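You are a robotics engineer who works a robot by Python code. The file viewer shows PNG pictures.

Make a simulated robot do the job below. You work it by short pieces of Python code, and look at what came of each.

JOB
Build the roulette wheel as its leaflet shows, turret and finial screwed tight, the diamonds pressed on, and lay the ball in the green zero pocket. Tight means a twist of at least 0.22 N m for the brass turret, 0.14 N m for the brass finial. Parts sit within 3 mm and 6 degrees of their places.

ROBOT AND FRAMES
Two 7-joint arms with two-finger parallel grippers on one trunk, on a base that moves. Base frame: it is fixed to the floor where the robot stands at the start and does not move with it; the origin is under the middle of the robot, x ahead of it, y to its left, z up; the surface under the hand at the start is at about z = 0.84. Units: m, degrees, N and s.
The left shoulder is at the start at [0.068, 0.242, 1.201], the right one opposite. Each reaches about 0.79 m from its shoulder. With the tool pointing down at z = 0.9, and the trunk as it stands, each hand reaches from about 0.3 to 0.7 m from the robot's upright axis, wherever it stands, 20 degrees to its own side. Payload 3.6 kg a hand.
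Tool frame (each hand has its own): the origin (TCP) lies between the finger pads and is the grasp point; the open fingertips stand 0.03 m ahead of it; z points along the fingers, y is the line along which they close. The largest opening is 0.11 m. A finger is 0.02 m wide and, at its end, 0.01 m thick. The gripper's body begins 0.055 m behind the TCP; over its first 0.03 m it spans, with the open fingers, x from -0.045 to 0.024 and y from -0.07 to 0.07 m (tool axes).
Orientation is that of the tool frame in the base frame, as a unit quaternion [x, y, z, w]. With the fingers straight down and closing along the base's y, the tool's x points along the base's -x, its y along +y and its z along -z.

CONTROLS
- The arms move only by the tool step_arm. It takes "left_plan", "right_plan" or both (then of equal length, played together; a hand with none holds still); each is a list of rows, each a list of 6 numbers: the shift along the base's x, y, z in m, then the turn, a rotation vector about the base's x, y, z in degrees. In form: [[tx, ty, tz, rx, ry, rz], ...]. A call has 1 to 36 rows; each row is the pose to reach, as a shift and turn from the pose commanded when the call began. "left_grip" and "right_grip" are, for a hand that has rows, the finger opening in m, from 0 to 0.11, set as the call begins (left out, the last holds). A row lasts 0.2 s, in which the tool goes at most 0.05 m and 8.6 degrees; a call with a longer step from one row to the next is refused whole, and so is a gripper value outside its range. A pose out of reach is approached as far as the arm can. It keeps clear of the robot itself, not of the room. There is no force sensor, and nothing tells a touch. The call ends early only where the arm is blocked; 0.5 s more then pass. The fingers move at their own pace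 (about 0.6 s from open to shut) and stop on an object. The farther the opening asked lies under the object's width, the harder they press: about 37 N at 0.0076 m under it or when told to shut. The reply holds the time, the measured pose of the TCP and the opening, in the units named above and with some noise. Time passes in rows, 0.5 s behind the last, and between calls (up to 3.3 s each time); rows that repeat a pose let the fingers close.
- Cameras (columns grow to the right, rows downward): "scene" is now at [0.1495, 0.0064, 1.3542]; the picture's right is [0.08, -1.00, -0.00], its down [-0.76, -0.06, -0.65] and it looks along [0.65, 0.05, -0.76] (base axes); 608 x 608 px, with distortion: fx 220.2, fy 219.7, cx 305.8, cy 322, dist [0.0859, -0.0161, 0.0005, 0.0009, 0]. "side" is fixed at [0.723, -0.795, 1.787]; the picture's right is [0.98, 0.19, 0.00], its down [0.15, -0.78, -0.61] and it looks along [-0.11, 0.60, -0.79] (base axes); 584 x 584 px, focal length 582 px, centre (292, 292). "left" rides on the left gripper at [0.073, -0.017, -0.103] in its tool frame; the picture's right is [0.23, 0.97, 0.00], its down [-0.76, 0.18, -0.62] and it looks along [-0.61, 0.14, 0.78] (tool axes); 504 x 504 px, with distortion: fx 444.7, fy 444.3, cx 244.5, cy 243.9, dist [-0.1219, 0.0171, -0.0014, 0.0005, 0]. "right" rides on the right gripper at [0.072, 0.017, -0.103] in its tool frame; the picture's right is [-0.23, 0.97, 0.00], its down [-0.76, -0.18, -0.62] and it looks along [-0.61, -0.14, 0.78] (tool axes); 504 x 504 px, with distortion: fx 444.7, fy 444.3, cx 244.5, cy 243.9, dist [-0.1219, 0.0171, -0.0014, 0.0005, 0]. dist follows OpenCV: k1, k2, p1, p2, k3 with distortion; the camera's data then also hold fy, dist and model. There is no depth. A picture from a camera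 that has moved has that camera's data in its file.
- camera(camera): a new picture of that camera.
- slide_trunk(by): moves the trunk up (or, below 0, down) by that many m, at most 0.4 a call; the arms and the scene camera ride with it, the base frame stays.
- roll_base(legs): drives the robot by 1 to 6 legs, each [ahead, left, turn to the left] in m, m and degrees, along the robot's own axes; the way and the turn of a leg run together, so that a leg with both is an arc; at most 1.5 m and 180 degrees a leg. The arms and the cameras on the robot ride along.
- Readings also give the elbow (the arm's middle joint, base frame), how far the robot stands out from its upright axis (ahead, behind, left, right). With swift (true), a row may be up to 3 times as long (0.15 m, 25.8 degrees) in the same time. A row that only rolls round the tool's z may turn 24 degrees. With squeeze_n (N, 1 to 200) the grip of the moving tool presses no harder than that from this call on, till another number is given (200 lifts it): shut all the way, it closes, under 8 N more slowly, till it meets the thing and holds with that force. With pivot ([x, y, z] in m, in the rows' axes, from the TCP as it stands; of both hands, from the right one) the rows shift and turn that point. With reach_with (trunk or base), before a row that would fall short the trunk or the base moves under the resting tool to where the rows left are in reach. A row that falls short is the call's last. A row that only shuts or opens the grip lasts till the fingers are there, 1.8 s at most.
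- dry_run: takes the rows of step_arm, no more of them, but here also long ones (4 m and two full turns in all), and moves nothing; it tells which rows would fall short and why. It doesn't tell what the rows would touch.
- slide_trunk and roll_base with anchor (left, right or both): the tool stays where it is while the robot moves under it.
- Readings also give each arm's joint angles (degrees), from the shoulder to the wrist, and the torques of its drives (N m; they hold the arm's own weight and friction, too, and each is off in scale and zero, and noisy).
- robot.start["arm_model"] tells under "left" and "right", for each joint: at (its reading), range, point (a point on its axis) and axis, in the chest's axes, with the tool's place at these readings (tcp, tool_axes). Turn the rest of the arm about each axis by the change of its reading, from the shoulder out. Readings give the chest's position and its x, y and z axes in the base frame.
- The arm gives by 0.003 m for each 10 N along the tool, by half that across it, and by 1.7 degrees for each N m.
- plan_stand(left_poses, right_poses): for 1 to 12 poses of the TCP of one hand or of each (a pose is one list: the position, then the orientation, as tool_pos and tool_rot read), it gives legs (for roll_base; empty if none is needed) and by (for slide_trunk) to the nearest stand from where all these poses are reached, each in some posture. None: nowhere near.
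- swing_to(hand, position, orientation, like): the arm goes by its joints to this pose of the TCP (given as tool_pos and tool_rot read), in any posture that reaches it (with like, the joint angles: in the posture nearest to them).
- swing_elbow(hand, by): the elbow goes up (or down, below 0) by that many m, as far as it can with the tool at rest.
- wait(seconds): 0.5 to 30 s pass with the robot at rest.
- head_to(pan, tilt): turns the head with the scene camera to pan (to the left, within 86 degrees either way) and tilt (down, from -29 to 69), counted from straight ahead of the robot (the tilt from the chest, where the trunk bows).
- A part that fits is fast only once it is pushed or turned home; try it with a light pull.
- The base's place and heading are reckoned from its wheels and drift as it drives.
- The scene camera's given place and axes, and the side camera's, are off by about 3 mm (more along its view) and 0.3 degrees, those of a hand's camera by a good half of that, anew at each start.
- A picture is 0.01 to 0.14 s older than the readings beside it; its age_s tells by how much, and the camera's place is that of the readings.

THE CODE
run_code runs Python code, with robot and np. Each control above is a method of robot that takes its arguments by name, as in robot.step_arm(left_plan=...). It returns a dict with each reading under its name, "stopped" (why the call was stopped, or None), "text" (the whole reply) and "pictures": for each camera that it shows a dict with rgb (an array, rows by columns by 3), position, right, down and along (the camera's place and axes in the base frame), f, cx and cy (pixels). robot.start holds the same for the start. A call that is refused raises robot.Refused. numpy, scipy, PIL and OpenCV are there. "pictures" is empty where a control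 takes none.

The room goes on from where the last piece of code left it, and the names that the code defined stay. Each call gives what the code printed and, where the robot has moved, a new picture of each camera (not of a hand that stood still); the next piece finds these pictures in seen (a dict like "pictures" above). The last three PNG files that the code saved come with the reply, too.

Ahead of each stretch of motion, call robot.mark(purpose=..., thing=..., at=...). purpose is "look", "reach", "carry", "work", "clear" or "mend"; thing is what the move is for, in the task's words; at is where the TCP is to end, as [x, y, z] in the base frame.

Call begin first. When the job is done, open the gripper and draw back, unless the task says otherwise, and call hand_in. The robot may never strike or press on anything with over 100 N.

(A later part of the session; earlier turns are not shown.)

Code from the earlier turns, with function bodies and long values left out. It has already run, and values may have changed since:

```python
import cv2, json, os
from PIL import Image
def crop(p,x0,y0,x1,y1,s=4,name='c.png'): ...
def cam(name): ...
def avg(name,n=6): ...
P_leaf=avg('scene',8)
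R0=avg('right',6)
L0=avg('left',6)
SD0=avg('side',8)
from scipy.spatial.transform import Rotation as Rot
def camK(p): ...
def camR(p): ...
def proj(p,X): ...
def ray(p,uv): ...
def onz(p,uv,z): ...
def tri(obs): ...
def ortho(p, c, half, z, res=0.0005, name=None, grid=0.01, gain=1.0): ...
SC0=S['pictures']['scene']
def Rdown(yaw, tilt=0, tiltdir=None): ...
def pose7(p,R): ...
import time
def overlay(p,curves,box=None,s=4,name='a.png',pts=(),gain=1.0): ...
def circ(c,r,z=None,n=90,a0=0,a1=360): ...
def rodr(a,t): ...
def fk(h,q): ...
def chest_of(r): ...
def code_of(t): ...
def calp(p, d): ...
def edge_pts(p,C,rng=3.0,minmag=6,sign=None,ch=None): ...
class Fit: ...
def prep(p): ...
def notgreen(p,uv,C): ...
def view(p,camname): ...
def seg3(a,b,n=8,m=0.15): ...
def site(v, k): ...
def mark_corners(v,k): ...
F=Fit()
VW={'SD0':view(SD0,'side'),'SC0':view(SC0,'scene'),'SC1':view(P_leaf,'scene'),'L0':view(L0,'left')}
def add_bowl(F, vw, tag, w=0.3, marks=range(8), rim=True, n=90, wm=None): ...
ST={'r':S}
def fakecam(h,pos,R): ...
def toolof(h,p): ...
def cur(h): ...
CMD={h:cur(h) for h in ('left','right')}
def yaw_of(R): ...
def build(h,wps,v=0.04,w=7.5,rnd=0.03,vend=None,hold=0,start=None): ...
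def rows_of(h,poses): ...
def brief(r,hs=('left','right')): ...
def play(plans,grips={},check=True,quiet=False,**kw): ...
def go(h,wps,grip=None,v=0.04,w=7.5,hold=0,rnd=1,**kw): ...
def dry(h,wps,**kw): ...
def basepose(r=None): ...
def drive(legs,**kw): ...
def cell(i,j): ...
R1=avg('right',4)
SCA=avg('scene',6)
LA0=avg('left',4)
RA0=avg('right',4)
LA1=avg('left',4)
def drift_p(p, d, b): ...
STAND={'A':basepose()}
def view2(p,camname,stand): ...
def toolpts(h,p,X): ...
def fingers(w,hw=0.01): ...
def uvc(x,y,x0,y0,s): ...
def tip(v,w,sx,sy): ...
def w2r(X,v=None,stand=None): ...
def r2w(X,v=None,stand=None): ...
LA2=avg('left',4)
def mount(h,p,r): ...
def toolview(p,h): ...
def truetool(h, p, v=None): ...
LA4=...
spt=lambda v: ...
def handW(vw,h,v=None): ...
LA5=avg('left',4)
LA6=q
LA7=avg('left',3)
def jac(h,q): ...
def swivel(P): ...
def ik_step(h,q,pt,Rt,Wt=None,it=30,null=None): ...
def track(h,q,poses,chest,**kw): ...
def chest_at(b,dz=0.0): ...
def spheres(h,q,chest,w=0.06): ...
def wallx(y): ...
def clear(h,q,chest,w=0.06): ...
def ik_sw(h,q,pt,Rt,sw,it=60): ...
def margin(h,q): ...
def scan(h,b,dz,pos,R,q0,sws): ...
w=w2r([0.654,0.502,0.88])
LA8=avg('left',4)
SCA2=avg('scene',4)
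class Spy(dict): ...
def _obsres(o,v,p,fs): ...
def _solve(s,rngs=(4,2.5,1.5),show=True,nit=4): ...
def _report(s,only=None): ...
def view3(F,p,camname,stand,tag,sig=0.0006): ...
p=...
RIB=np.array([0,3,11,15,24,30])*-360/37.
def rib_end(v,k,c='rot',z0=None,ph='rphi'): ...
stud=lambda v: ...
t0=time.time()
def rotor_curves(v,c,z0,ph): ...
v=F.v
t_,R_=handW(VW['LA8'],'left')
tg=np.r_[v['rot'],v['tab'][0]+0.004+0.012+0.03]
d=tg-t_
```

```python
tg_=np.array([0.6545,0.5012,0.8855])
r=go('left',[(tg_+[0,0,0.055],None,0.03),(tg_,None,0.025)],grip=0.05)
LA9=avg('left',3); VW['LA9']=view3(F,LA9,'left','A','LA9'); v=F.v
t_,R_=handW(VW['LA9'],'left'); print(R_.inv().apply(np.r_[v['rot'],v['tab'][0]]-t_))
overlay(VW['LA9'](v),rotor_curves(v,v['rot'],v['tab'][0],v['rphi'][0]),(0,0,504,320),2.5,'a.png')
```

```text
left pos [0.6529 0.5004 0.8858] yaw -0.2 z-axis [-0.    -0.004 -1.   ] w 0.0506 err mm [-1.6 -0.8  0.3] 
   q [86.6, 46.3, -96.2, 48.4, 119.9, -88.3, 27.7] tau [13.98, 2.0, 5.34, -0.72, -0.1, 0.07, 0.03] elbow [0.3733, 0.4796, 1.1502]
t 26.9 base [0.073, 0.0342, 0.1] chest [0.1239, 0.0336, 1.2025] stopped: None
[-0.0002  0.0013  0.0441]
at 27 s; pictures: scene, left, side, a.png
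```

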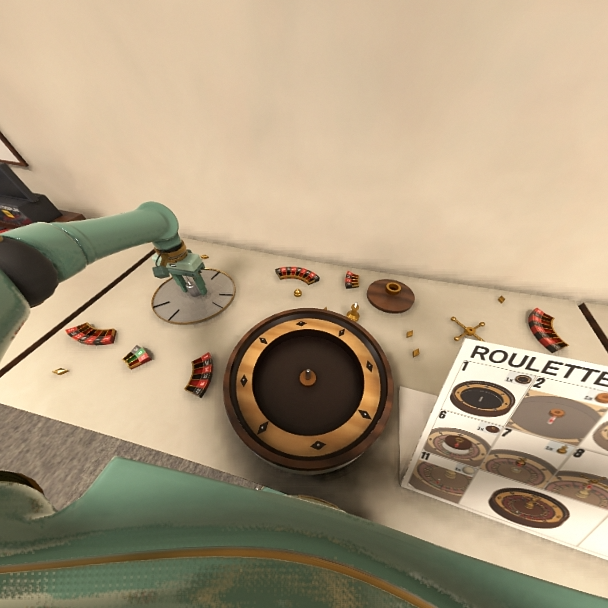

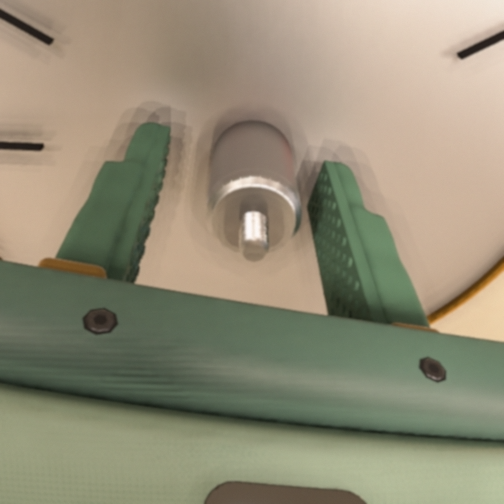

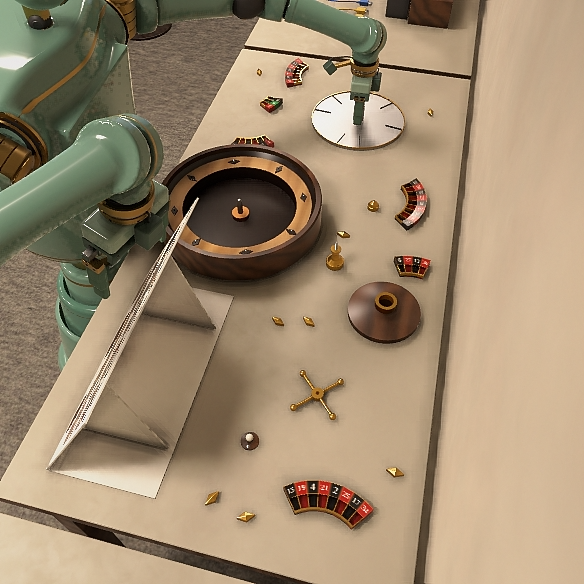

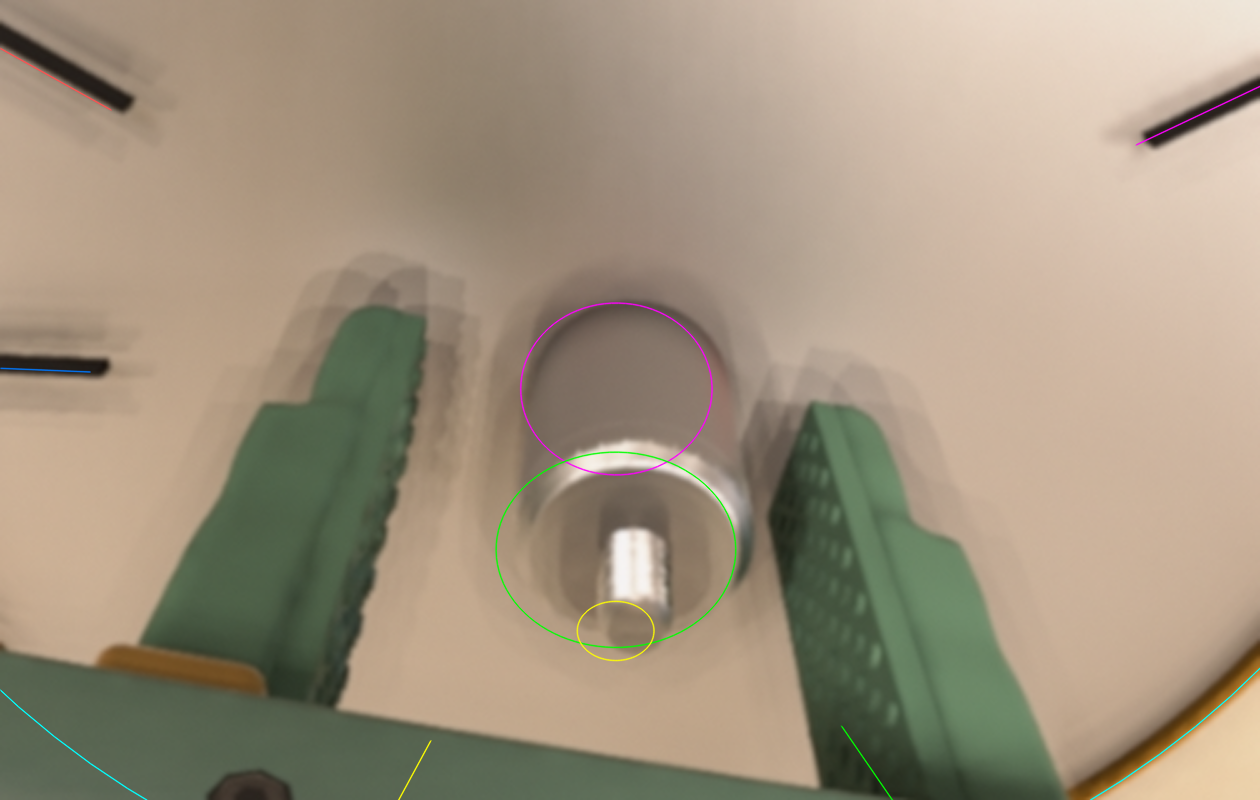

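```python
F.v['n_LA9'][:]=0; F.prior['n_LA9']=(np.zeros(6),np.array([.0008]*3+[.001]*3))
for k,(x,y) in {0:(107,367),1:(130,104),3:(1147,139)}.items(): F.point(VW['LA9'],lambda v,k=k:rib_end(v,k),uvc(x,y,0,0,2.5),w=0.3,tag='rib9')
F.point(VW['LA9'],stud,uvc(636,625,0,0,2.5),tag='stud')
F.solve((1.2,),show=('c_left','tab','rot','hub','n_LA9','n_LA8')); v=F.v
t_,R_=handW(VW['LA9'],'left'); d=np.r_[v['rot'],0]-t_; d[2]=0; print(d)
r=play({'left':[(CMD['left'][0]+d,CMD['left'][1])]*3},{'left':0.0})
assert 0.022<r['left_gripper_width']<0.03
LA10=cam('left')
b=w2r(np.r_[v['B'],0.9]); p=CMD['left'][0]
robot.mark(purpose="carry", thing="rotor", at=[b[0],b[1],0.911])
r=go('left',[(p+[-0.004,0,0.03],None,0.015),(p+[-0.02,-0.01,0.115],None,0.03),([0.53,0.27,1.0],Rdown(-15)),([b[0],b[1],0.985],Rdown(-30)),([b[0],b[1],0.962],None,0.012)],v=0.04)
LA11=avg('left',3); SCA3=avg('scene',5); SD2=avg('side',6)
```

```text
c_left [ 0.0008  0.0023 -0.0004  0.0006  0.0002  0.0013] +- [0.0013 0.0012 0.0012 0.0005 0.0006 0.0008]
tab [0.8394] +- [0.0014]
rot [0.6538 0.5016] +- [0.0012 0.001 ]
n_LA8 [-0.0001  0.0001  0.      0.0002  0.     -0.0001] +- [0.0008 0.0008 0.0008 0.0005 0.0004 0.0005]
hub [0.0137 0.0041 0.044  0.0574] +- [0.0004 0.001  0.005  0.001 ]
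n_LA9 [-0.     -0.0001  0.     -0.0012  0.0005  0.    ] +- [0.0008 0.0008 0.0008 0.0006 0.0005 0.0008]
[-0.0005  0.0026  0.    ]
left pos [0.6527 0.5027 0.8854] yaw 0.0 z-axis [ 0.    -0.002 -1.   ] w 0.0277 err mm [-1.3 -1.1 -0.1] 
   q [86.5, 46.3, -96.0, 47.7, 119.9, -88.5, 27.3] tau [13.88, 2.44, 5.07, -1.47, -0.55, 0.11, -0.04] elbow [0.3733, 0.4796, 1.1502]
t 27.8 base [0.0729, 0.0342, 0.1] chest [0.1235, 0.0334, 1.2025] stopped: None
left pos [0.4361 0.0915 0.9628] yaw -29.8 z-axis [ 0.005 -0.005 -1.   ] w 0.0277 err mm [-1.4  0.1  0.8] 
   q [100.0, 24.0, -102.0, 120.7, 114.5, -94.8, 95.6] tau [13.7, -0.61, 9.76, -0.27, 0.01, -0.02, 0.0] elbow [0.4387, 0.3774, 1.2074]
t 32.1 base [0.073, 0.0343, 0.1] chest [0.1241, 0.0337, 1.2042] stopped: None
at 32 s; pictures: scene, left, side
```

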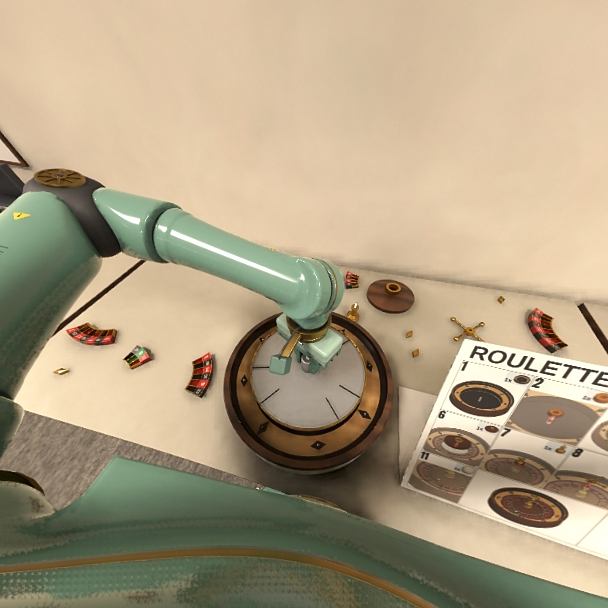

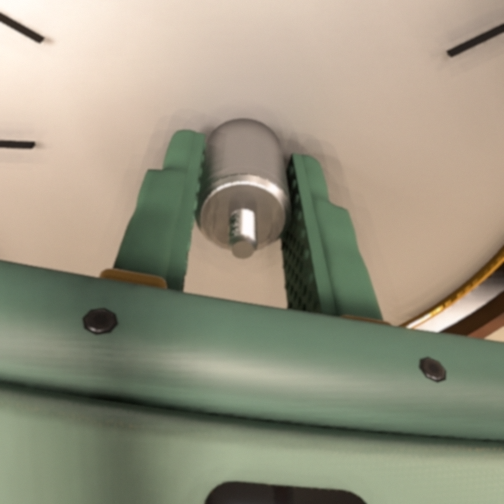

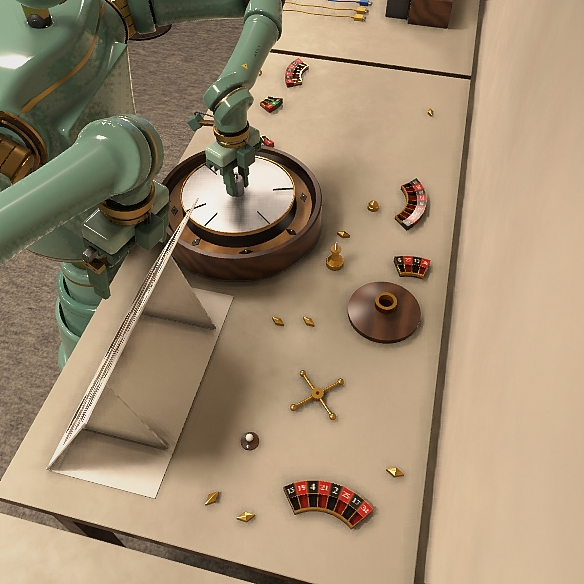

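```python
def local():
    G=Fit(); G.v.update({k:x.copy() for k,x in F.v.items()}); return G
G=local()
vs=view(SD2,'side'); vc=view3(G,SCA3,'scene','A','x1'); vl=view3(G,LA11,'left','A','x2',0.001)
G.edge(vc,lambda v:circ(v['B'],*v['ap_out'],n=90,a0=40,a1=320),w=0.3,minmag=10,mask=notgreen,tag='out')
G.edge(vc,lambda v:circ(v['B'],*v['rim'],n=90,a0=40,a1=320),w=0.2,minmag=10,mask=notgreen,tag='rim')
for k in (2,3,4,5,6):
    for j in range(4): G.edge(vc,lambda v,k=k,j=j:(lambda c:seg3(c[j],c[(j+1)%4],4,0.25))(mark_corners(v,k)),w=0.3,minmag=8,mask=notgreen,tag='mk')
G.par('rc',[0.437,0.09,0.918],[0.005,0.005,0.002]); G.par('rph',[-111.])
def ribpt(v,k,r): 
    a=np.radians(v['rph'][0]+RIB[k]); return v['rc']+[r*np.cos(a),r*np.sin(a),v['ribr'][1]]
hv=lambda v:v['rc']+[0,0,v['hub'][3]]
for k,(x,y) in {0:(34.5,144.8),1:(43,39),3:(448,52.5)}.items(): G.point(vl,lambda v,k=k:ribpt(v,k,v['ribr'][0]),(x,y),w=0.3,tag='rib')
G.point(vl,hv,(243,249.5),tag='stud')
G.solve((1.5,),show=('rc','rph'))
for vw,tag in ((vs,'s'),(vc,'c')):
    G.edge(vw,lambda v:circ(v['rc'],v['rim_r'][0],v['rc'][2]+v['rim_r'][1],n=90),w=0.3,minmag=10,mask=notgreen,tag='r'+tag)
v=G.v
overlay(vs(v),rotor_curves(v,v['rc'],v['rc'][2],v['rph'][0])+[circ(v['B'],*v['ap_in'])],(165,140,325,270),8,'a.png')
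overlay(vc(v),rotor_curves(v,v['rc'],v['rc'][2],v['rph'][0])+[circ(v['B'],*v['ap_out'])],(225,310,400,460),7,'b.png')
overlay(vl(v),rotor_curves(v,v['rc'],v['rc'][2],v['rph'][0])+[circ(v['B'],*v['rim'])],(0,0,504,350),2.5,'c.png')
```

```text
rc [0.4362 0.089  0.9177] +- [0.0011 0.001  0.0011]
rph [-111.4715] +- [0.461]
at 32 s; pictures: a.png, b.png, c.png
```

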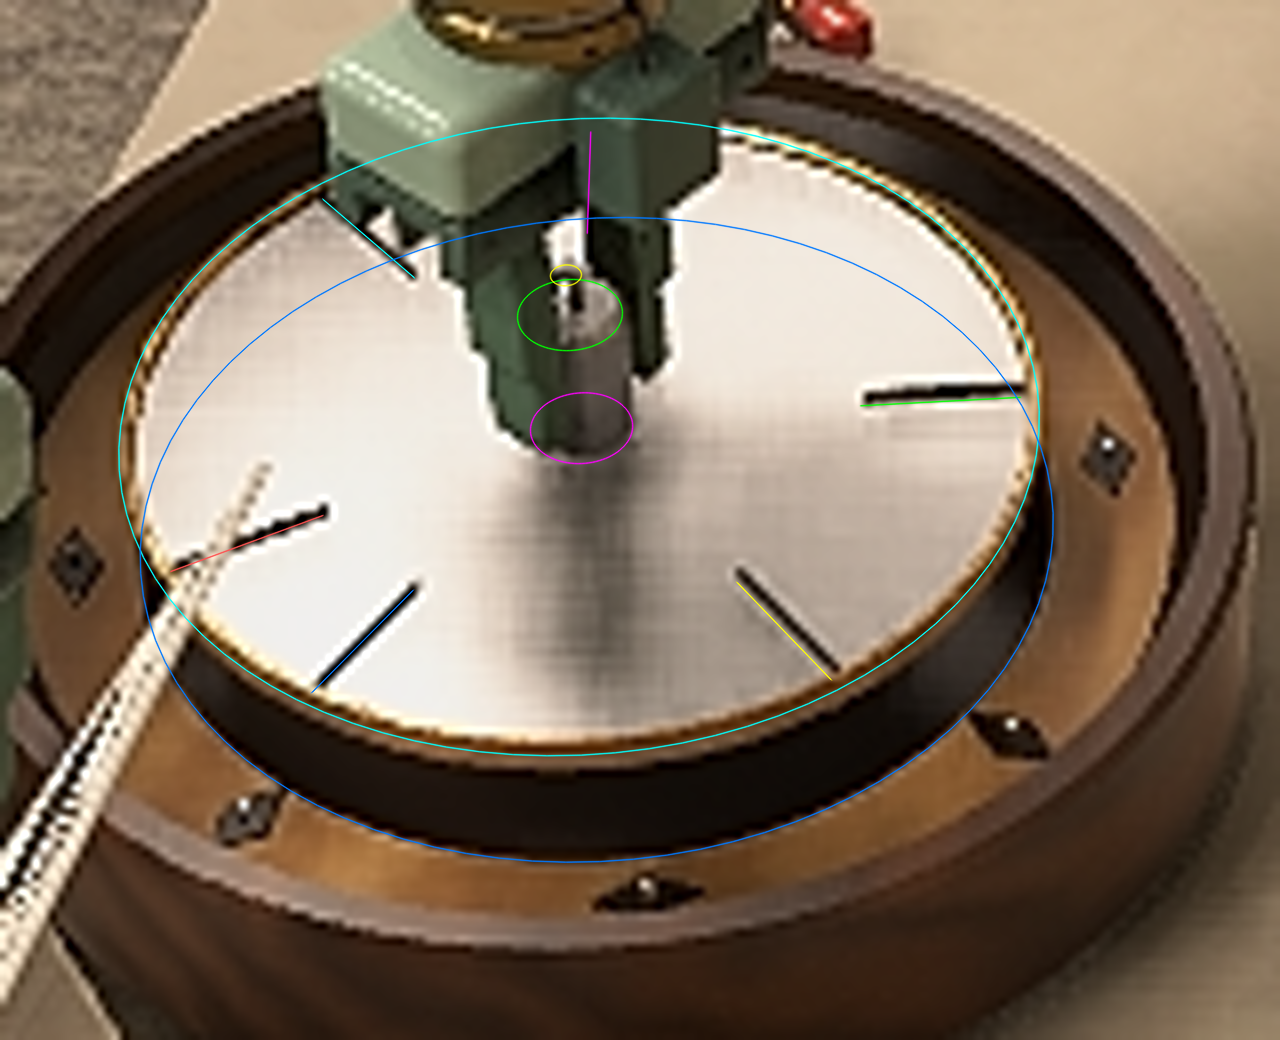

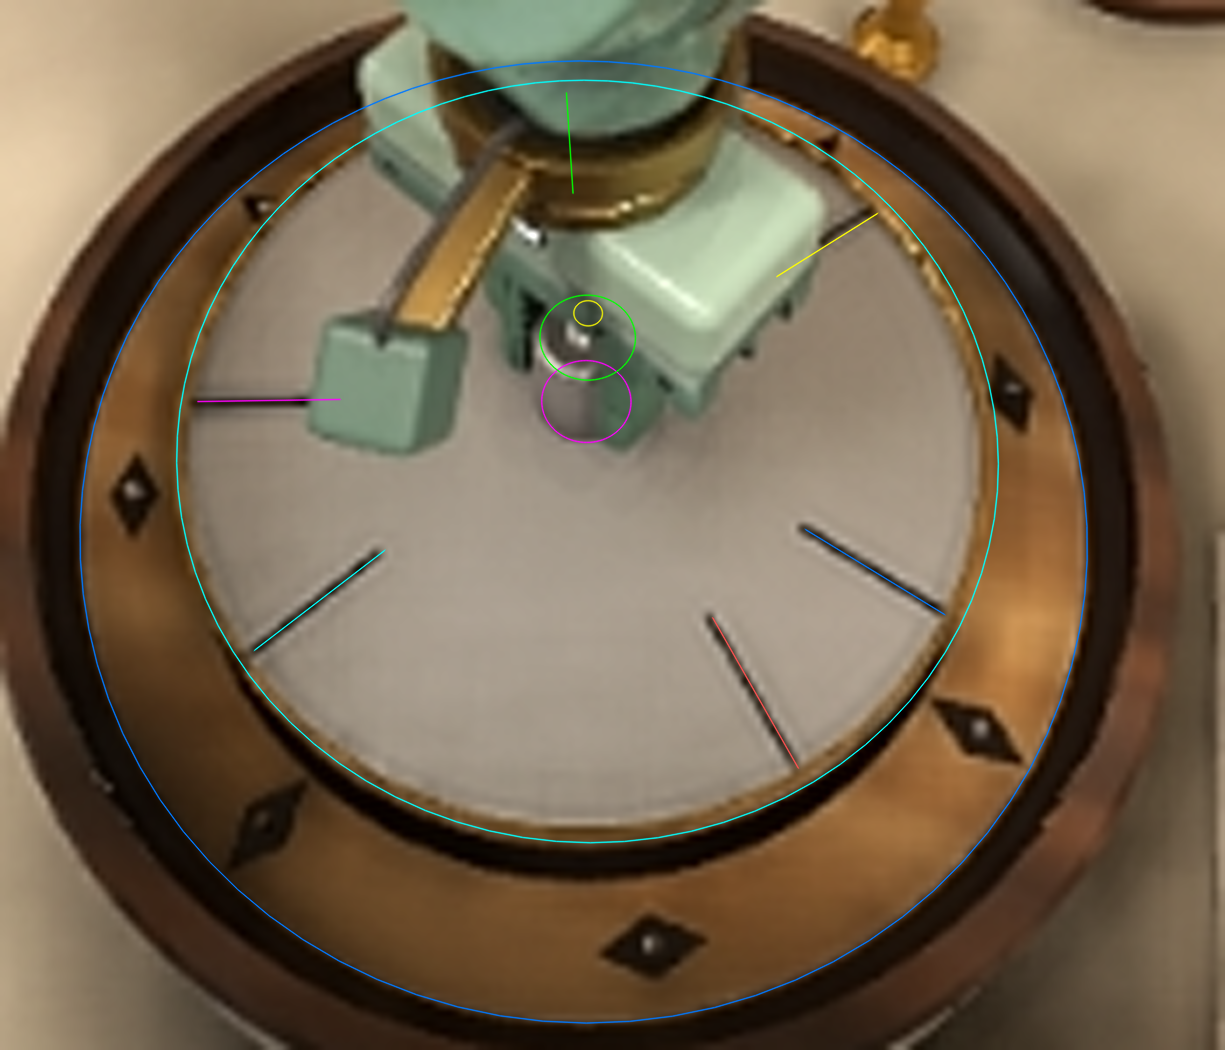

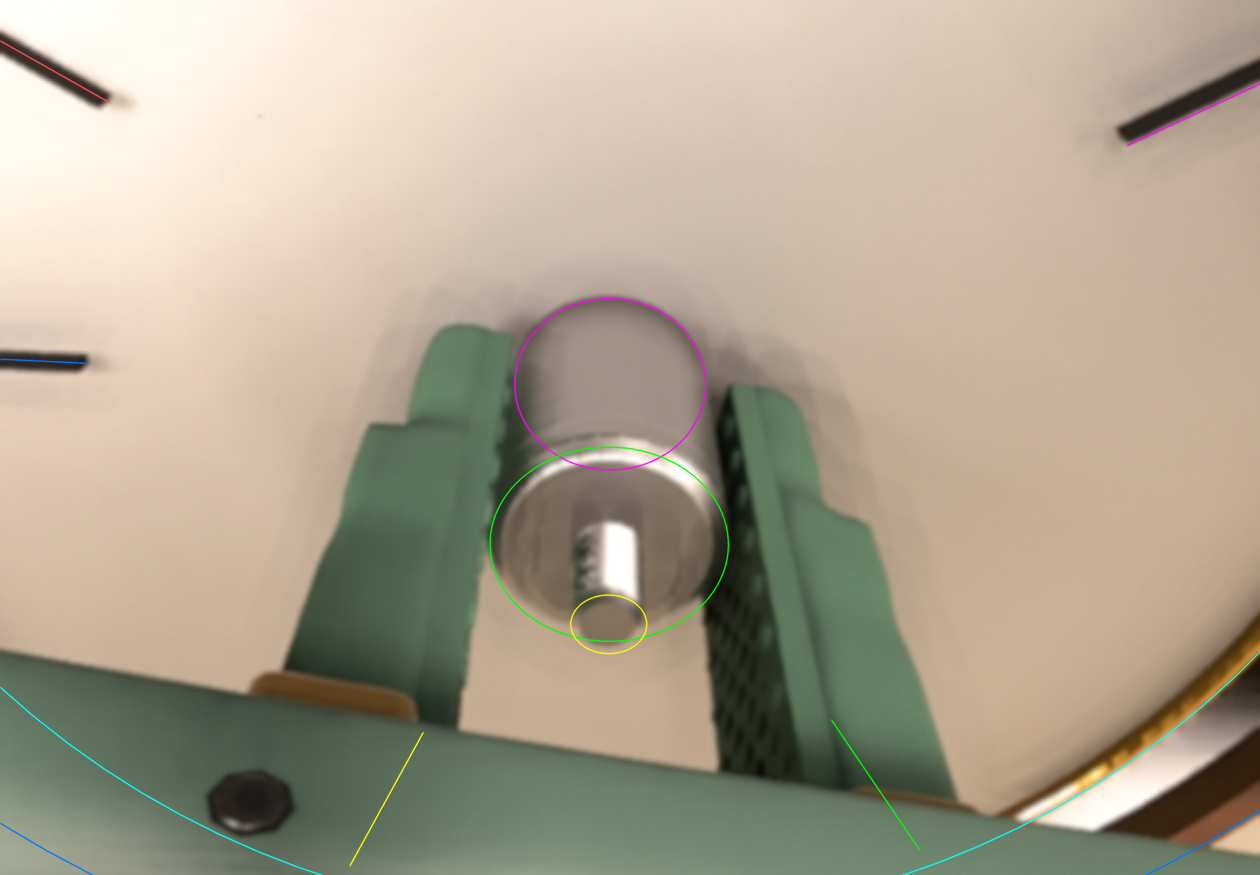

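```python
G.obs=[o for o in G.obs if o['tag'] not in ('rs','rc','rib','stud')]
G.par('tl',[0,0],[0.01,0.01])
def RP(v,X): return v['rc']+Rot.from_rotvec([v['tl'][0],v['tl'][1],0]).apply(X)
def ribl(v,k,r):
    a=np.radians(v['rph'][0]+RIB[k]); return RP(v,[r*np.cos(a),r*np.sin(a),v['ribr'][1]-0.001])
for k,(x,y) in {0:(87,361),1:(107,100),3:(1121,134)}.items(): G.point(vl,lambda v,k=k:ribl(v,k,v['ribr'][0]),uvc(x,y,0,0,2.5),w=0.3,tag='rib')
G.point(vl,lambda v:RP(v,[0,0,v['hub'][3]]),uvc(608,621,0,0,2.5),tag='stud')
for k,(x,y) in {0:(418,584),1:(326,511),2:(415,275),4:(864,399),5:(737,570)}.items(): G.point(vs,lambda v,k=k:ribl(v,k,v['ribr'][0]),uvc(x,y,165,140,8),w=0.8,tag='ribs')
for k,(x,y) in {0:(801,526),1:(709,616),2:(383,550)}.items(): G.point(vc,lambda v,k=k:ribl(v,k,v['ribr'][0]),uvc(x,y,225,310,7),w=0.8,tag='ribc')
G.edge(vc,lambda v:RP(v,circ((0,0),v['rim_r'][0],v['rim_r'][1],n=60,a0=70,a1=300)),w=0.3,minmag=8,mask=notgreen,tag='rc')
G.edge(vs,lambda v:RP(v,circ((0,0),v['rim_r'][0],v['rim_r'][1],n=30,a0=-10,a1=70)),w=0.3,minmag=8,mask=notgreen,tag='rs')
G.solve((1.2,1.0),show=('rc','rph','tl','n_x1','n_x2')); G.report(); print(F.v['B'],F.v['sp'])
```

```text
n_x1 [ 0.0001  0.0001 -0.      0.0001 -0.0001 -0.0001] +- [0.0007 0.0007 0.0008 0.0004 0.0004 0.0005]
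n_x2 [-0.      0.0001  0.      0.0011  0.0006 -0.0002] +- [0.0008 0.0008 0.0008 0.0005 0.0006 0.0007]
rc [0.4362 0.0902 0.9189] +- [0.0004 0.0005 0.0007]
rph [-110.9794] +- [0.2599]
tl [ 0.0002 -0.0062] +- [0.005 0.007]
 out n87 0.15/-0.00; rim n76 0.15/-0.05; mk n80 0.13/-0.01; rib n6 0.22/-0.04; stud n2 0.06/+0.06; ribs n10 0.27/+0.06; ribc n6 0.07/+0.05; rc n46 0.39/-0.08; rs n29 0.20/+0.19;
[0.4378 0.0903] [0.9023 0.0035]
at 32 s; pictures: none, as the robot has not moved
```

```python
def wrench(h,r,ref):
    q=np.array(r[h+'_joint angles']); p,R,P,A,J=jac(h,q); c,C=chest_of(r)
    dt=np.array(r[h+'_joint torques'])-np.array(ref[h+'_joint torques']); wt=np.array([1/.4,1/.4,1/.3,1/.3,1/.1,1/.1,1/.06])
    f=-np.linalg.lstsq(J[:3].T*wt[:,None],dt*wt,rcond=None)[0]
    return (C@f).round(1)
ref=ST['r']
p=CMD['left'][0]+[0.0016,0,0]
r=go('left',[(p+[0,0,-0.013],None,0.008),(p+[0,0,-0.034],None,0.005)])
print('force on hand',wrench('left',r,ref))
q=cam('left'); crop(q,0,0,504,340,2,'a.png')
```

```text
left pos [0.4365 0.0917 0.9279] yaw -29.8 z-axis [ 0.    -0.006 -1.   ] w 0.0277 err mm [-2.6  0.3 -0.1] 
   q [95.2, 23.7, -104.0, 118.7, 108.3, -92.8, 94.1] tau [13.72, 1.17, 8.93, -0.35, -0.63, -0.68, -0.11] elbow [0.4356, 0.3763, 1.1826]
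t 34.0 base [0.0729, 0.0342, 0.1] chest [0.1236, 0.0333, 1.2042] stopped: None
force on hand [-2.7 -2.9  1.6]
at 34 s; pictures: scene, left, side, a.png
```

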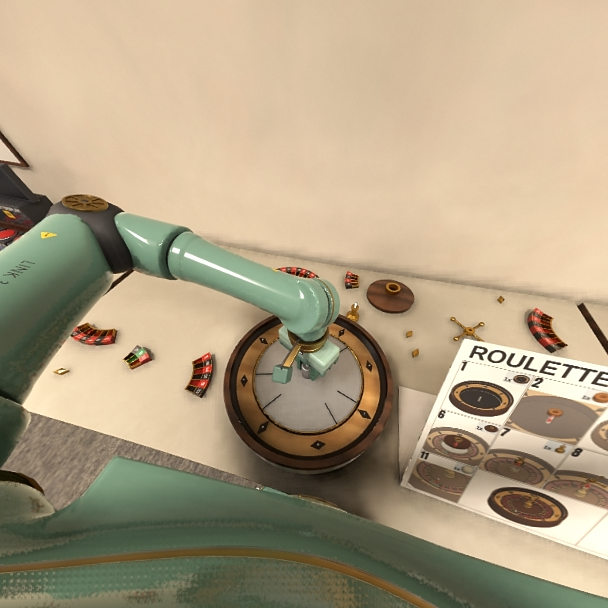

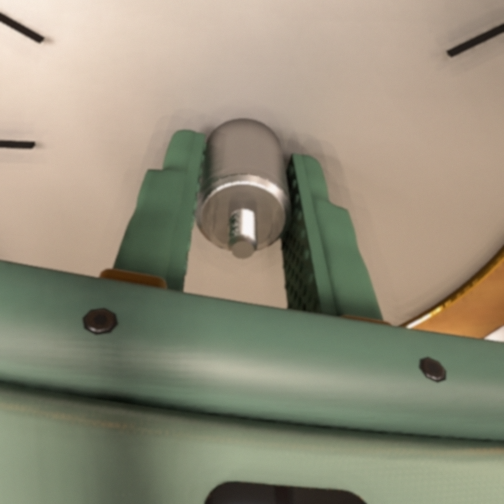

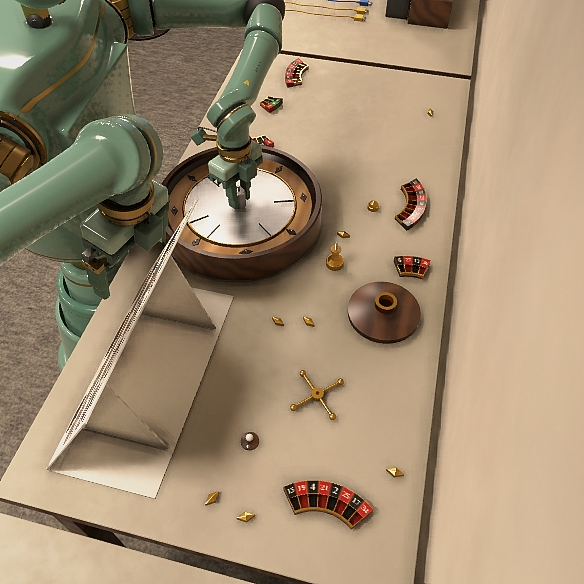

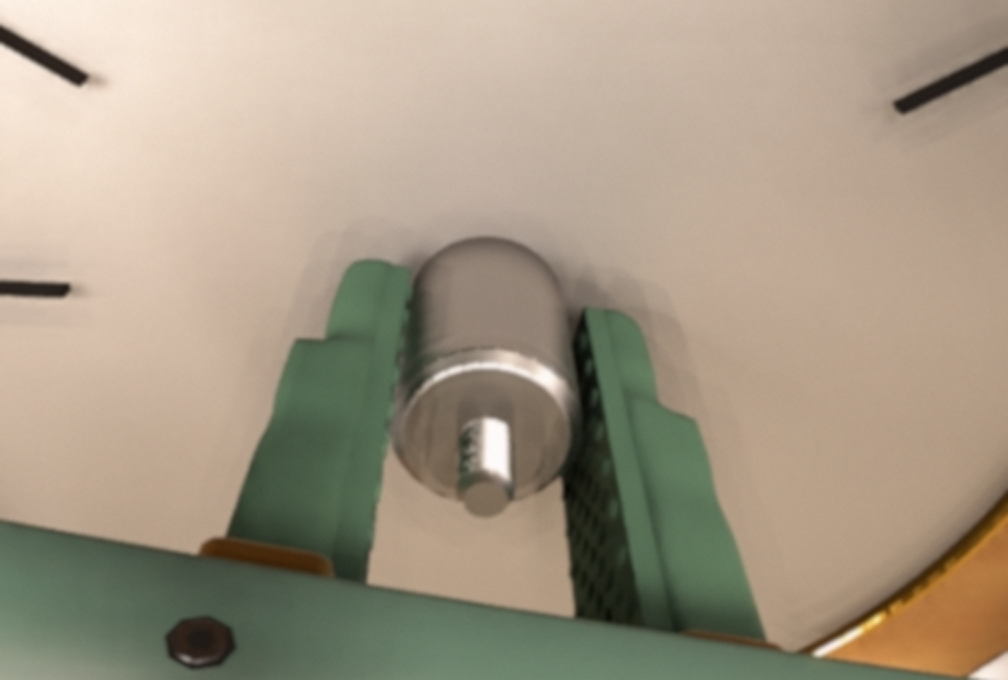

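```python
p=CMD['left'][0]+[-0.0006,-0.0005,0]
r=go('left',[(p+[0,0,-0.016],None,0.008),(p+[0,0,-0.023],None,0.003)])
print('force on hand',wrench('left',r,ref))
```

```text
left pos [0.4372 0.092  0.9104] yaw -29.9 z-axis [-0.004  0.001 -1.   ] w 0.0277 err mm [-1.3  1.1  5.4] 
   q [93.1, 22.9, -105.0, 117.1, 106.0, -92.1, 93.6] tau [9.46, -1.57, 4.61, -0.06, -0.45, 0.11, -0.06] elbow [0.4401, 0.3721, 1.1717]
t 35.7 base [0.0729, 0.0343, 0.1] chest [0.1223, 0.0341, 1.2041] stopped: None
force on hand [-0.9  1.9 17.7]
at 36 s; pictures: scene, left, side
```

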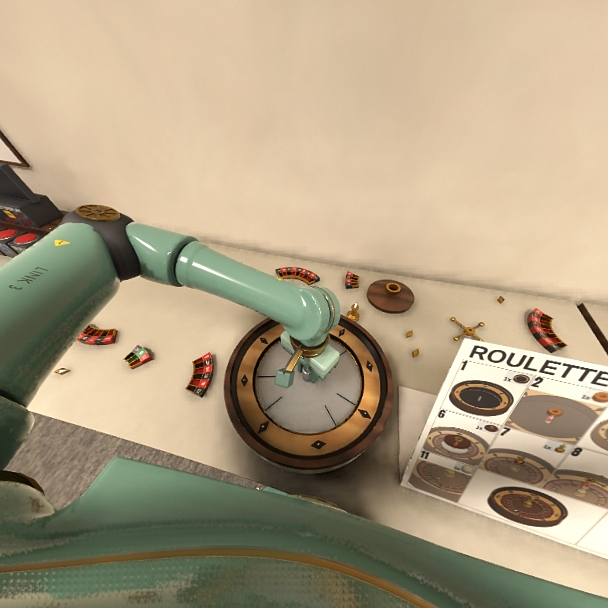

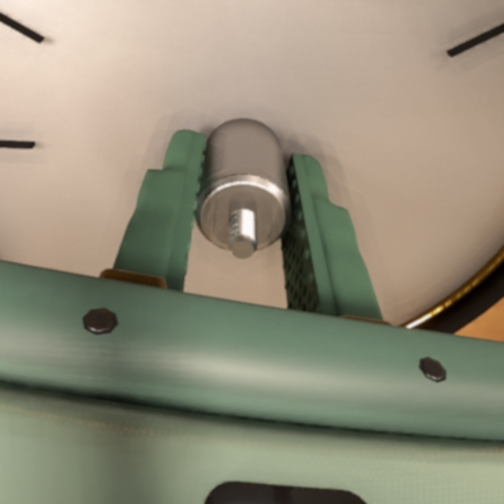

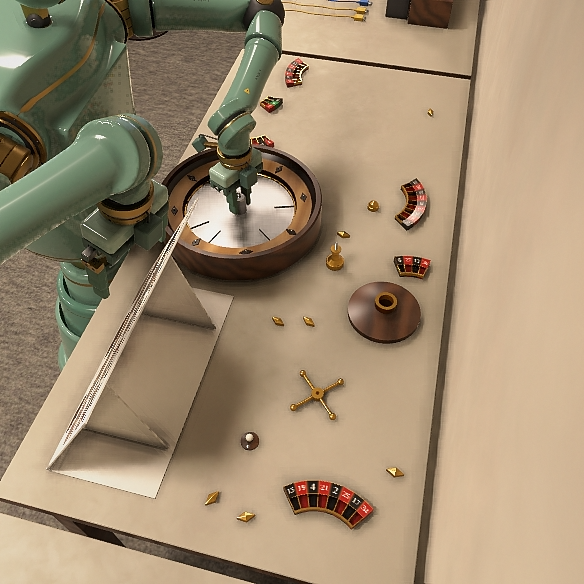

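```python
def mosaic(items,name,size=440,cols=3,gain=1.3):
    ims=[]
    for p,c,half in items:
        x0=int(round(c[0]-half));y0=int(round(c[1]-half)); s=size/(2*half)
        M=np.array([[s,0,(0.5-x0)*s-.5],[0,s,(0.5-y0)*s-.5]])
        im=cv2.warpAffine(p['rgb'],M,(size,size),flags=cv2.INTER_CUBIC); ims.append((255*(im/255.)**(1/gain)).astype(np.uint8)); print((x0,y0,s))
    while len(ims)%cols: ims.append(np.zeros_like(ims[0]))
    Image.fromarray(np.vstack([np.hstack(ims[i:i+cols]) for i in range(0,len(ims),cols)])).save(name)
mosaic([(L0,(437,124),55),(LA0,(443,55),55),(LA1,(160,250),44),(SD0,(330,505),55),(R0,(128,300),44),(SD0,(413,267),22)],'a.png')
mosaic([(SCA2,(136,356),22),(SC0,(111,361),22),(SD0,(272,103),22),(SCA2,(200,374),27.5),(SCA2,(92,333),27.5),(SD0,(297,72),22)],'b.png')
```

```text
(382, 69, 4.0)
(388, 0, 4.0)
(116, 206, 5.0)
(275, 450, 4.0)
(84, 256, 5.0)
(391, 245, 10.0)
(114, 334, 10.0)
(89, 339, 10.0)
(250, 81, 10.0)
(172, 346, 8.0)
(64, 306, 8.0)
(275, 50, 10.0)
at 36 s; pictures: a.png, b.png
```

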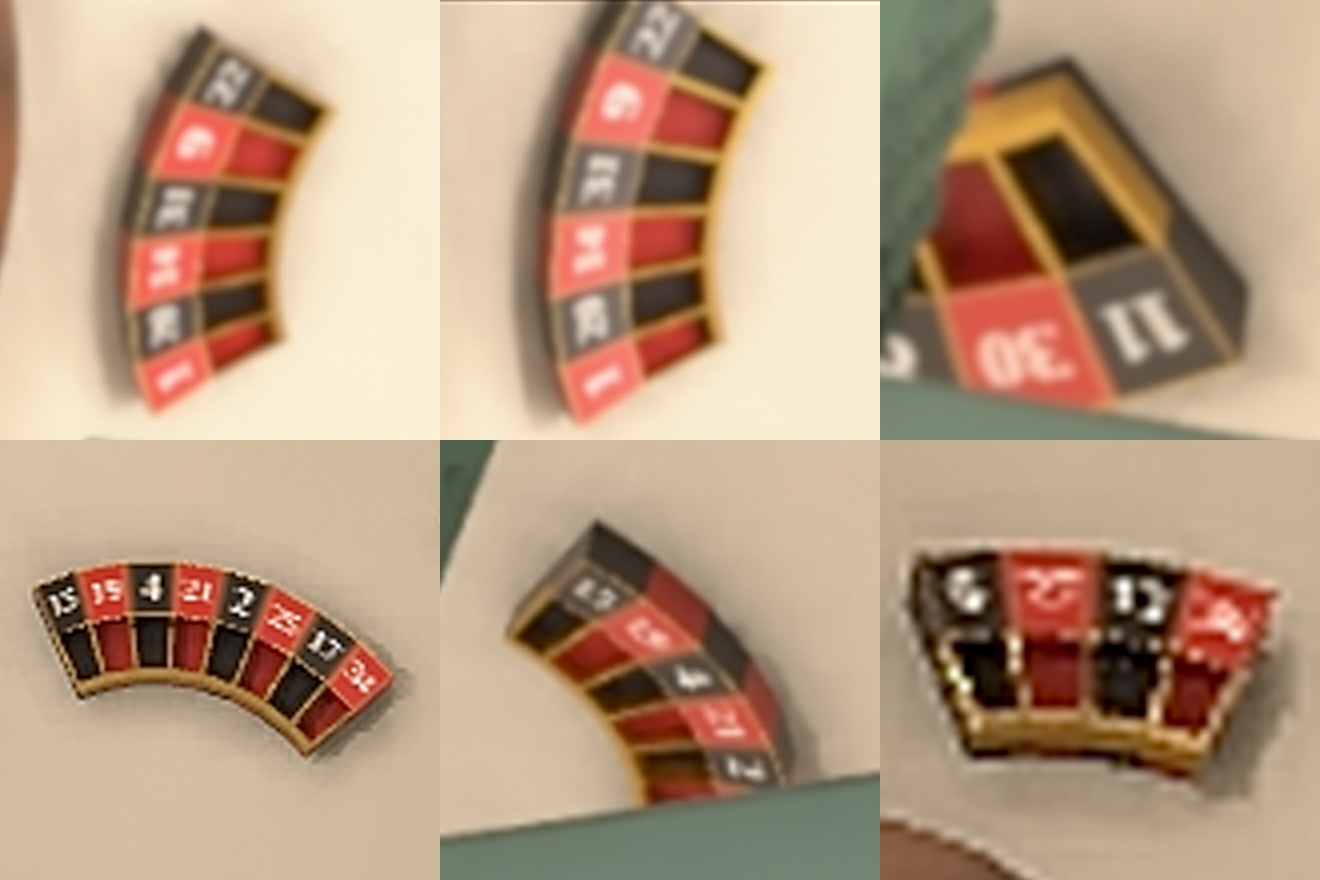

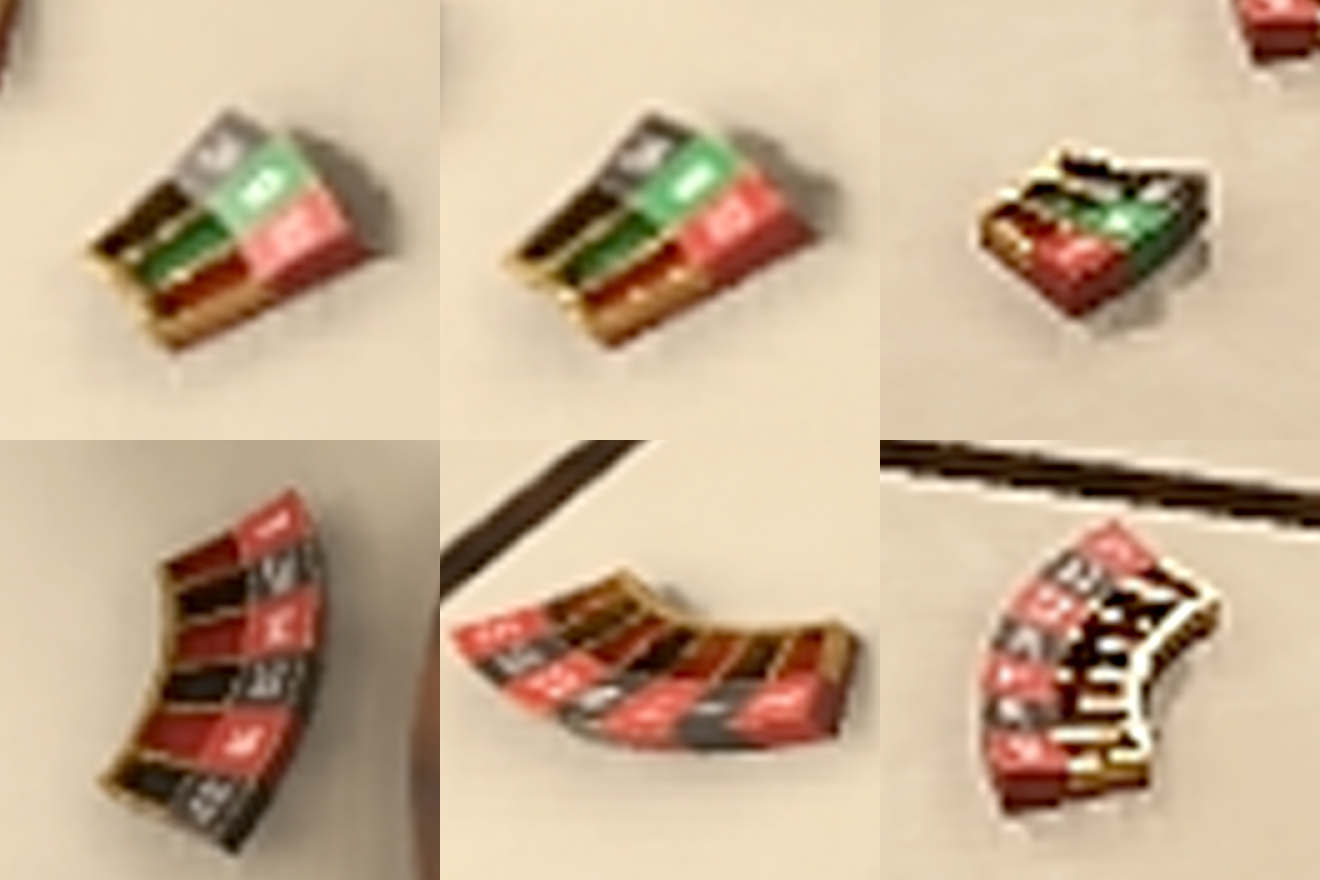

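```python
AL=360/37.
def segloc(v,N,s,which):
    ri,hi,rb,hb,ro,ho,g=v['sg']
    r,h={'it':(ri,hi),'ib':(ri,0),'b':(rb,hb),'ot':(ro,ho),'ob':(ro,0)}[which]
    a=s*(np.radians(N*AL/2)-g/r); return np.array([r*np.cos(a),r*np.sin(a),h])
def segW(v,N,X,z0=None):
    cx,cy,th=v['S%d'%N]; return Rot.from_euler('z',th,degrees=True).apply(X)+[cx,cy,v['tab'][0] if z0 is None else z0]
F.par('sg',[0.073,0.012,0.098,0.012,0.1185,0.017,0.001],[0.003]*6+[0.001])
for N,(x,y,th) in {3:(0.41,0.52,-28),8:(0.72,-0.485,85),4:(0.825,0.015,88),9:(0.82,0.205,4),6:(0.40,0.345,-70),7:(0.445,0.67,178)}.items():
    F.par('S%d'%N,[x-0.096*np.cos(np.radians(th)),y-0.096*np.sin(np.radians(th)),th])
obs=[(3,'SCA2',(114,334,10,0,0),[(1,'ot',230,108),(1,'it',82,255),(-1,'ot',358,228),(-1,'ob',384,250),(-1,'it',148,322),(-1,'ib',175,353),(-1,'b',258,278),(1,'b',175,180)]),
(3,'SC0',(89,339,10,440,0),[(1,'ot',653,110),(1,'it',497,265),(-1,'ot',790,213),(-1,'ob',823,240),(-1,'ib',610,350)]),
(3,'SD0',(250,81,10,880,0),[(-1,'ob',1077,318),(-1,'ot',1075,278),(1,'ot',1206,172),(-1,'it',980,212),(1,'it',1062,148)]),
(6,'L0',(382,69,4,0,0),[(-1,'ob',202,24),(-1,'ot',217,38),(-1,'it',339,106),(-1,'b',270,70),(1,'ot',154,416),(1,'it',286,343),(1,'b',213,376)]),
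(6,'LA0',(388,0,4,440,0),[(-1,'it',778,66),(-1,'b',700,20),(1,'ot',580,425),(1,'it',725,343),(1,'b',645,380)]),
(6,'SCA2',(172,346,8,0,440),[(1,'ot',294,487),(1,'it',158,566),(-1,'ob',236,857),(-1,'it',97,780)]),
(8,'SD0',(275,450,4,0,440),[(1,'ot',35,587),(1,'ib',80,699),(-1,'ot',392,682),(-1,'ib',308,757)]),
(8,'R0',(84,256,5,440,440),[(1,'ob',597,518),(1,'ot',585,553),(1,'it',503,637),(1,'b',543,598)]),
(9,'LA1',(116,206,5,880,0),[(1,'ib',1070,57),(1,'it',1069,110),(1,'b',1162,245),(1,'ot',1241,360),(1,'ob',1250,293)]),
(9,'SD0',(300,80,8,0,0),[(1,'ot',935,787),(1,'it',810,850),(-1,'it',762,1090)]),
(4,'SD0',(391,245,10,880,440),[(1,'ot',917,550),(1,'ib',970,758),(-1,'ot',1283,592),(-1,'ib',1196,780)]),
(7,'SCA2',(64,306,8,440,440),[(-1,'ot',450,630),(-1,'it',625,567),(1,'ot',815,717),(1,'ob',838,738),(1,'it',838,622)]),
(7,'SD0',(275,50,10,880,440),[(1,'ot',996,775),(1,'ob',1003,816),(1,'ib',1148,788),(-1,'ot',1115,518),(-1,'it',1217,597)])]
for N,vn,(x0,y0,s,ox,oy),pts in obs:
    for sd,wh,x,y in pts: F.point(VW[vn],lambda v,N=N,sd=sd,wh=wh:segW(v,N,segloc(v,N,sd,wh)),uvc(x-ox,y-oy,x0,y0,s),w=0.7,tag='sg%d%s'%(N,vn))
F.point(VW['R0'],lambda v:v['crs'],uvc(1259-617,1259-585,0,0,2.5),tag='crs');F.point(VW['SD0'],lambda v:v['crs'],uvc(669.5,531,150,260,4),tag='crs');F.point(VW['RA0'],lambda v:v['crs'],(391,273.3),w=0.5,tag='crs'); F.par('crs',[0.676,-0.31,0.853])
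F.solve((1.5,1.5),show=('sg','S3','S4','S6','S7','S8','S9','tab','crs','c_right','c_side')); F.report(('sg','crs'))
```

```text
c_right [-0.     -0.0008  0.0003 -0.0003  0.     -0.    ] +- [0.0024 0.0023 0.0028 0.0013 0.0013 0.0018]
c_side [-0.0041 -0.0006  0.0005  0.0003  0.0007  0.0006] +- [0.0015 0.0016 0.002  0.002  0.0019 0.0021]
tab [0.8392] +- [0.0012]
sg [0.0743 0.0105 0.098  0.0112 0.118  0.0139 0.0013] +- [0.001  0.0006 0.0011 0.0007 0.001  0.0006 0.0006]
S3 [  0.329    0.5672 -27.0895] +- [0.0017 0.0019 0.8866]
S8 [ 0.7172 -0.5845 86.2722] +- [0.0018 0.0018 0.581 ]
S4 [ 0.8281 -0.0756 92.1171] +- [0.0027 0.002  1.4623]
S9 [ 0.7263  0.2113 -3.4415] +- [0.0017 0.0012 0.6018]
S6 [  0.3743   0.4371 -72.5332] +- [0.0011 0.0014 0.3356]
S7 [  0.5441   0.6722 176.6152] +- [0.0019 0.0021 0.654 ]
crs [ 0.6766 -0.311   0.8517] +- [0.0014 0.0012 0.0018]
 sg3SCA2 n16 0.29/+0.05; sg3SC0 n10 0.20/-0.15; sg3SD0 n10 0.10/-0.04; sg6L0 n14 0.39/-0.04; sg6LA0 n10 0.24/+0.07; sg6SCA2 n8 0.16/-0.06; sg8SD0 n8 0.16/-0.04; sg8R0 n8 0.19/-0.05; sg9LA1 n10 0.16/-0.07; sg9SD0 n6 0.26/-0.11; sg4SD0 n8 0.12/+0.01; sg7SCA2 n10 0.25/+0.16; sg7SD0 n10 0.17/-0.08; crs n6 0.07/-0.03;
at 36 s; pictures: none, as the robot has not moved
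```

```python
def predict(h,wps,q=None,chest=None,start=None,w=0.06,show=True):
    q=np.array(ST['r'][h+'_joint angles'] if q is None else q,float); chest=chest or chest_of(ST['r']); st=start or CMD[h]
    for wp in wps:
        en=(np.array(wp[0],float),wp[1] if wp[1] is not None else st[1])
        o=track(h,q,build(h,[en],v=0.025,w=7.5,rnd=0,start=st),chest); q=o[-1][0]; st=en
        cl=[clear(h,x[0],chest,w) for x in o]; i=int(np.argmin([c[0] for c in cl]))
        if show: print('  ',np.round(en[0],3),'q',q.round(0),'err %.3f'%max(x[1] for x in o),'marg %.0f j%d'%min(margin(h,x[0]) for x in o),'sw %.0f'%swivel(fk(h,q)[2]),'leaf %.3f %s'%cl[i][:2],'wall %.3f low %.2f'%(min(c[2] for c in cl),min(c[3] for c in cl)))
    return q,st
def seg_grasp(v,N,side,t=0.007):
    cx,cy,th=v['S%d'%N]; rm=(v['sg'][4]+np.sqrt(v['sg'][0]**2-0.01**2))/2
    return np.array([cx+rm*np.cos(np.radians(th)),cy+rm*np.sin(np.radians(th)),v['tab'][0]+t+0.03]),Rdown(th+90*side)
def bay_angle(ph,N):
    k={3:0,8:1,4:2,9:3,6:4,7:5}[N]; return ph+RIB[k]-N*AL/2
def seg_place(v,N,side,ph,tilt,zr=0.03):
    a=bay_angle(ph,N); er=np.array([np.cos(np.radians(a)),np.sin(np.radians(a)),0])
    return np.r_[v['B'],0.8805+zr]+er*0.091,Rdown(a+90*side,tilt,a)
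v=F.v
g,Rg=seg_grasp(v,3,1); pl,Rp=seg_place(v,3,1,-111,11)
print(g,yaw_of(Rg),pl,yaw_of(Rp),Rp.apply([0,0,1]))
p=CMD['left'][0]
path=[(p+[0,0,0.08],None),([0.46,0.3,0.99],Rdown(15)),(g+[0,0,0.09],Rg),(g,Rg),(g+[0,0,0.09],Rg),([0.46,0.28,0.99],Rdown(15)),(pl+[0,0,0.06],Rp),(pl,Rp)]
predict('left',path)
print(dry('left',path))
```

```text
[0.4143 0.5236 0.8762] 62.910479789876575 [0.3848 0.0164 0.9105] -35.5945945945946 [-0.1111 -0.1552 -0.9816]
   [0.438 0.091 0.985] q [ 103.   24. -101.  120.  119.  -96.   95.] err 0.000 marg 24 j4 sw 77 leaf 0.135 hand wall 0.409 low 0.14
   [0.46 0.3  0.99] q [ 109.   63. -108.  127.  119.  -97.  108.] err 0.000 marg 16 j4 sw 82 leaf 0.157 hand wall 0.404 low 0.20
   [0.414 0.524 0.966] q [ 111.   97. -111.  115.  117. -101.  113.] err 0.000 marg 16 j4 sw 92 leaf 0.359 hand wall 0.407 low 0.18
   [0.414 0.524 0.876] q [ 104.   91. -122.  110.  102.  -78.  106.] err 0.000 marg 25 j3 sw 79 leaf 0.426 upper wall 0.438 low 0.09
   [0.414 0.524 0.966] q [ 112.   97. -111.  115.  117. -101.  113.] err 0.000 marg 27 j3 sw 92 leaf 0.426 upper wall 0.438 low 0.11
   [0.46 0.28 0.99] q [ 110.   59. -109.  127.  119.  -95.  111.] err 0.000 marg 16 j4 sw 80 leaf 0.325 hand wall 0.403 low 0.18
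   [0.385 0.016 0.97 ] q [ 97.  15. -98. 119. 115. -86.  93.] err 0.000 marg 14 j4 sw 81 leaf 0.076 hand wall 0.399 low 0.18
   [0.385 0.016 0.91 ] q [  89.   15. -102.  117.  104.  -84.   91.] err 0.000 marg 25 j4 sw 83 leaf 0.073 hand wall 0.400 low 0.12
every row is in reach
at 36 s; pictures: scene, side
```

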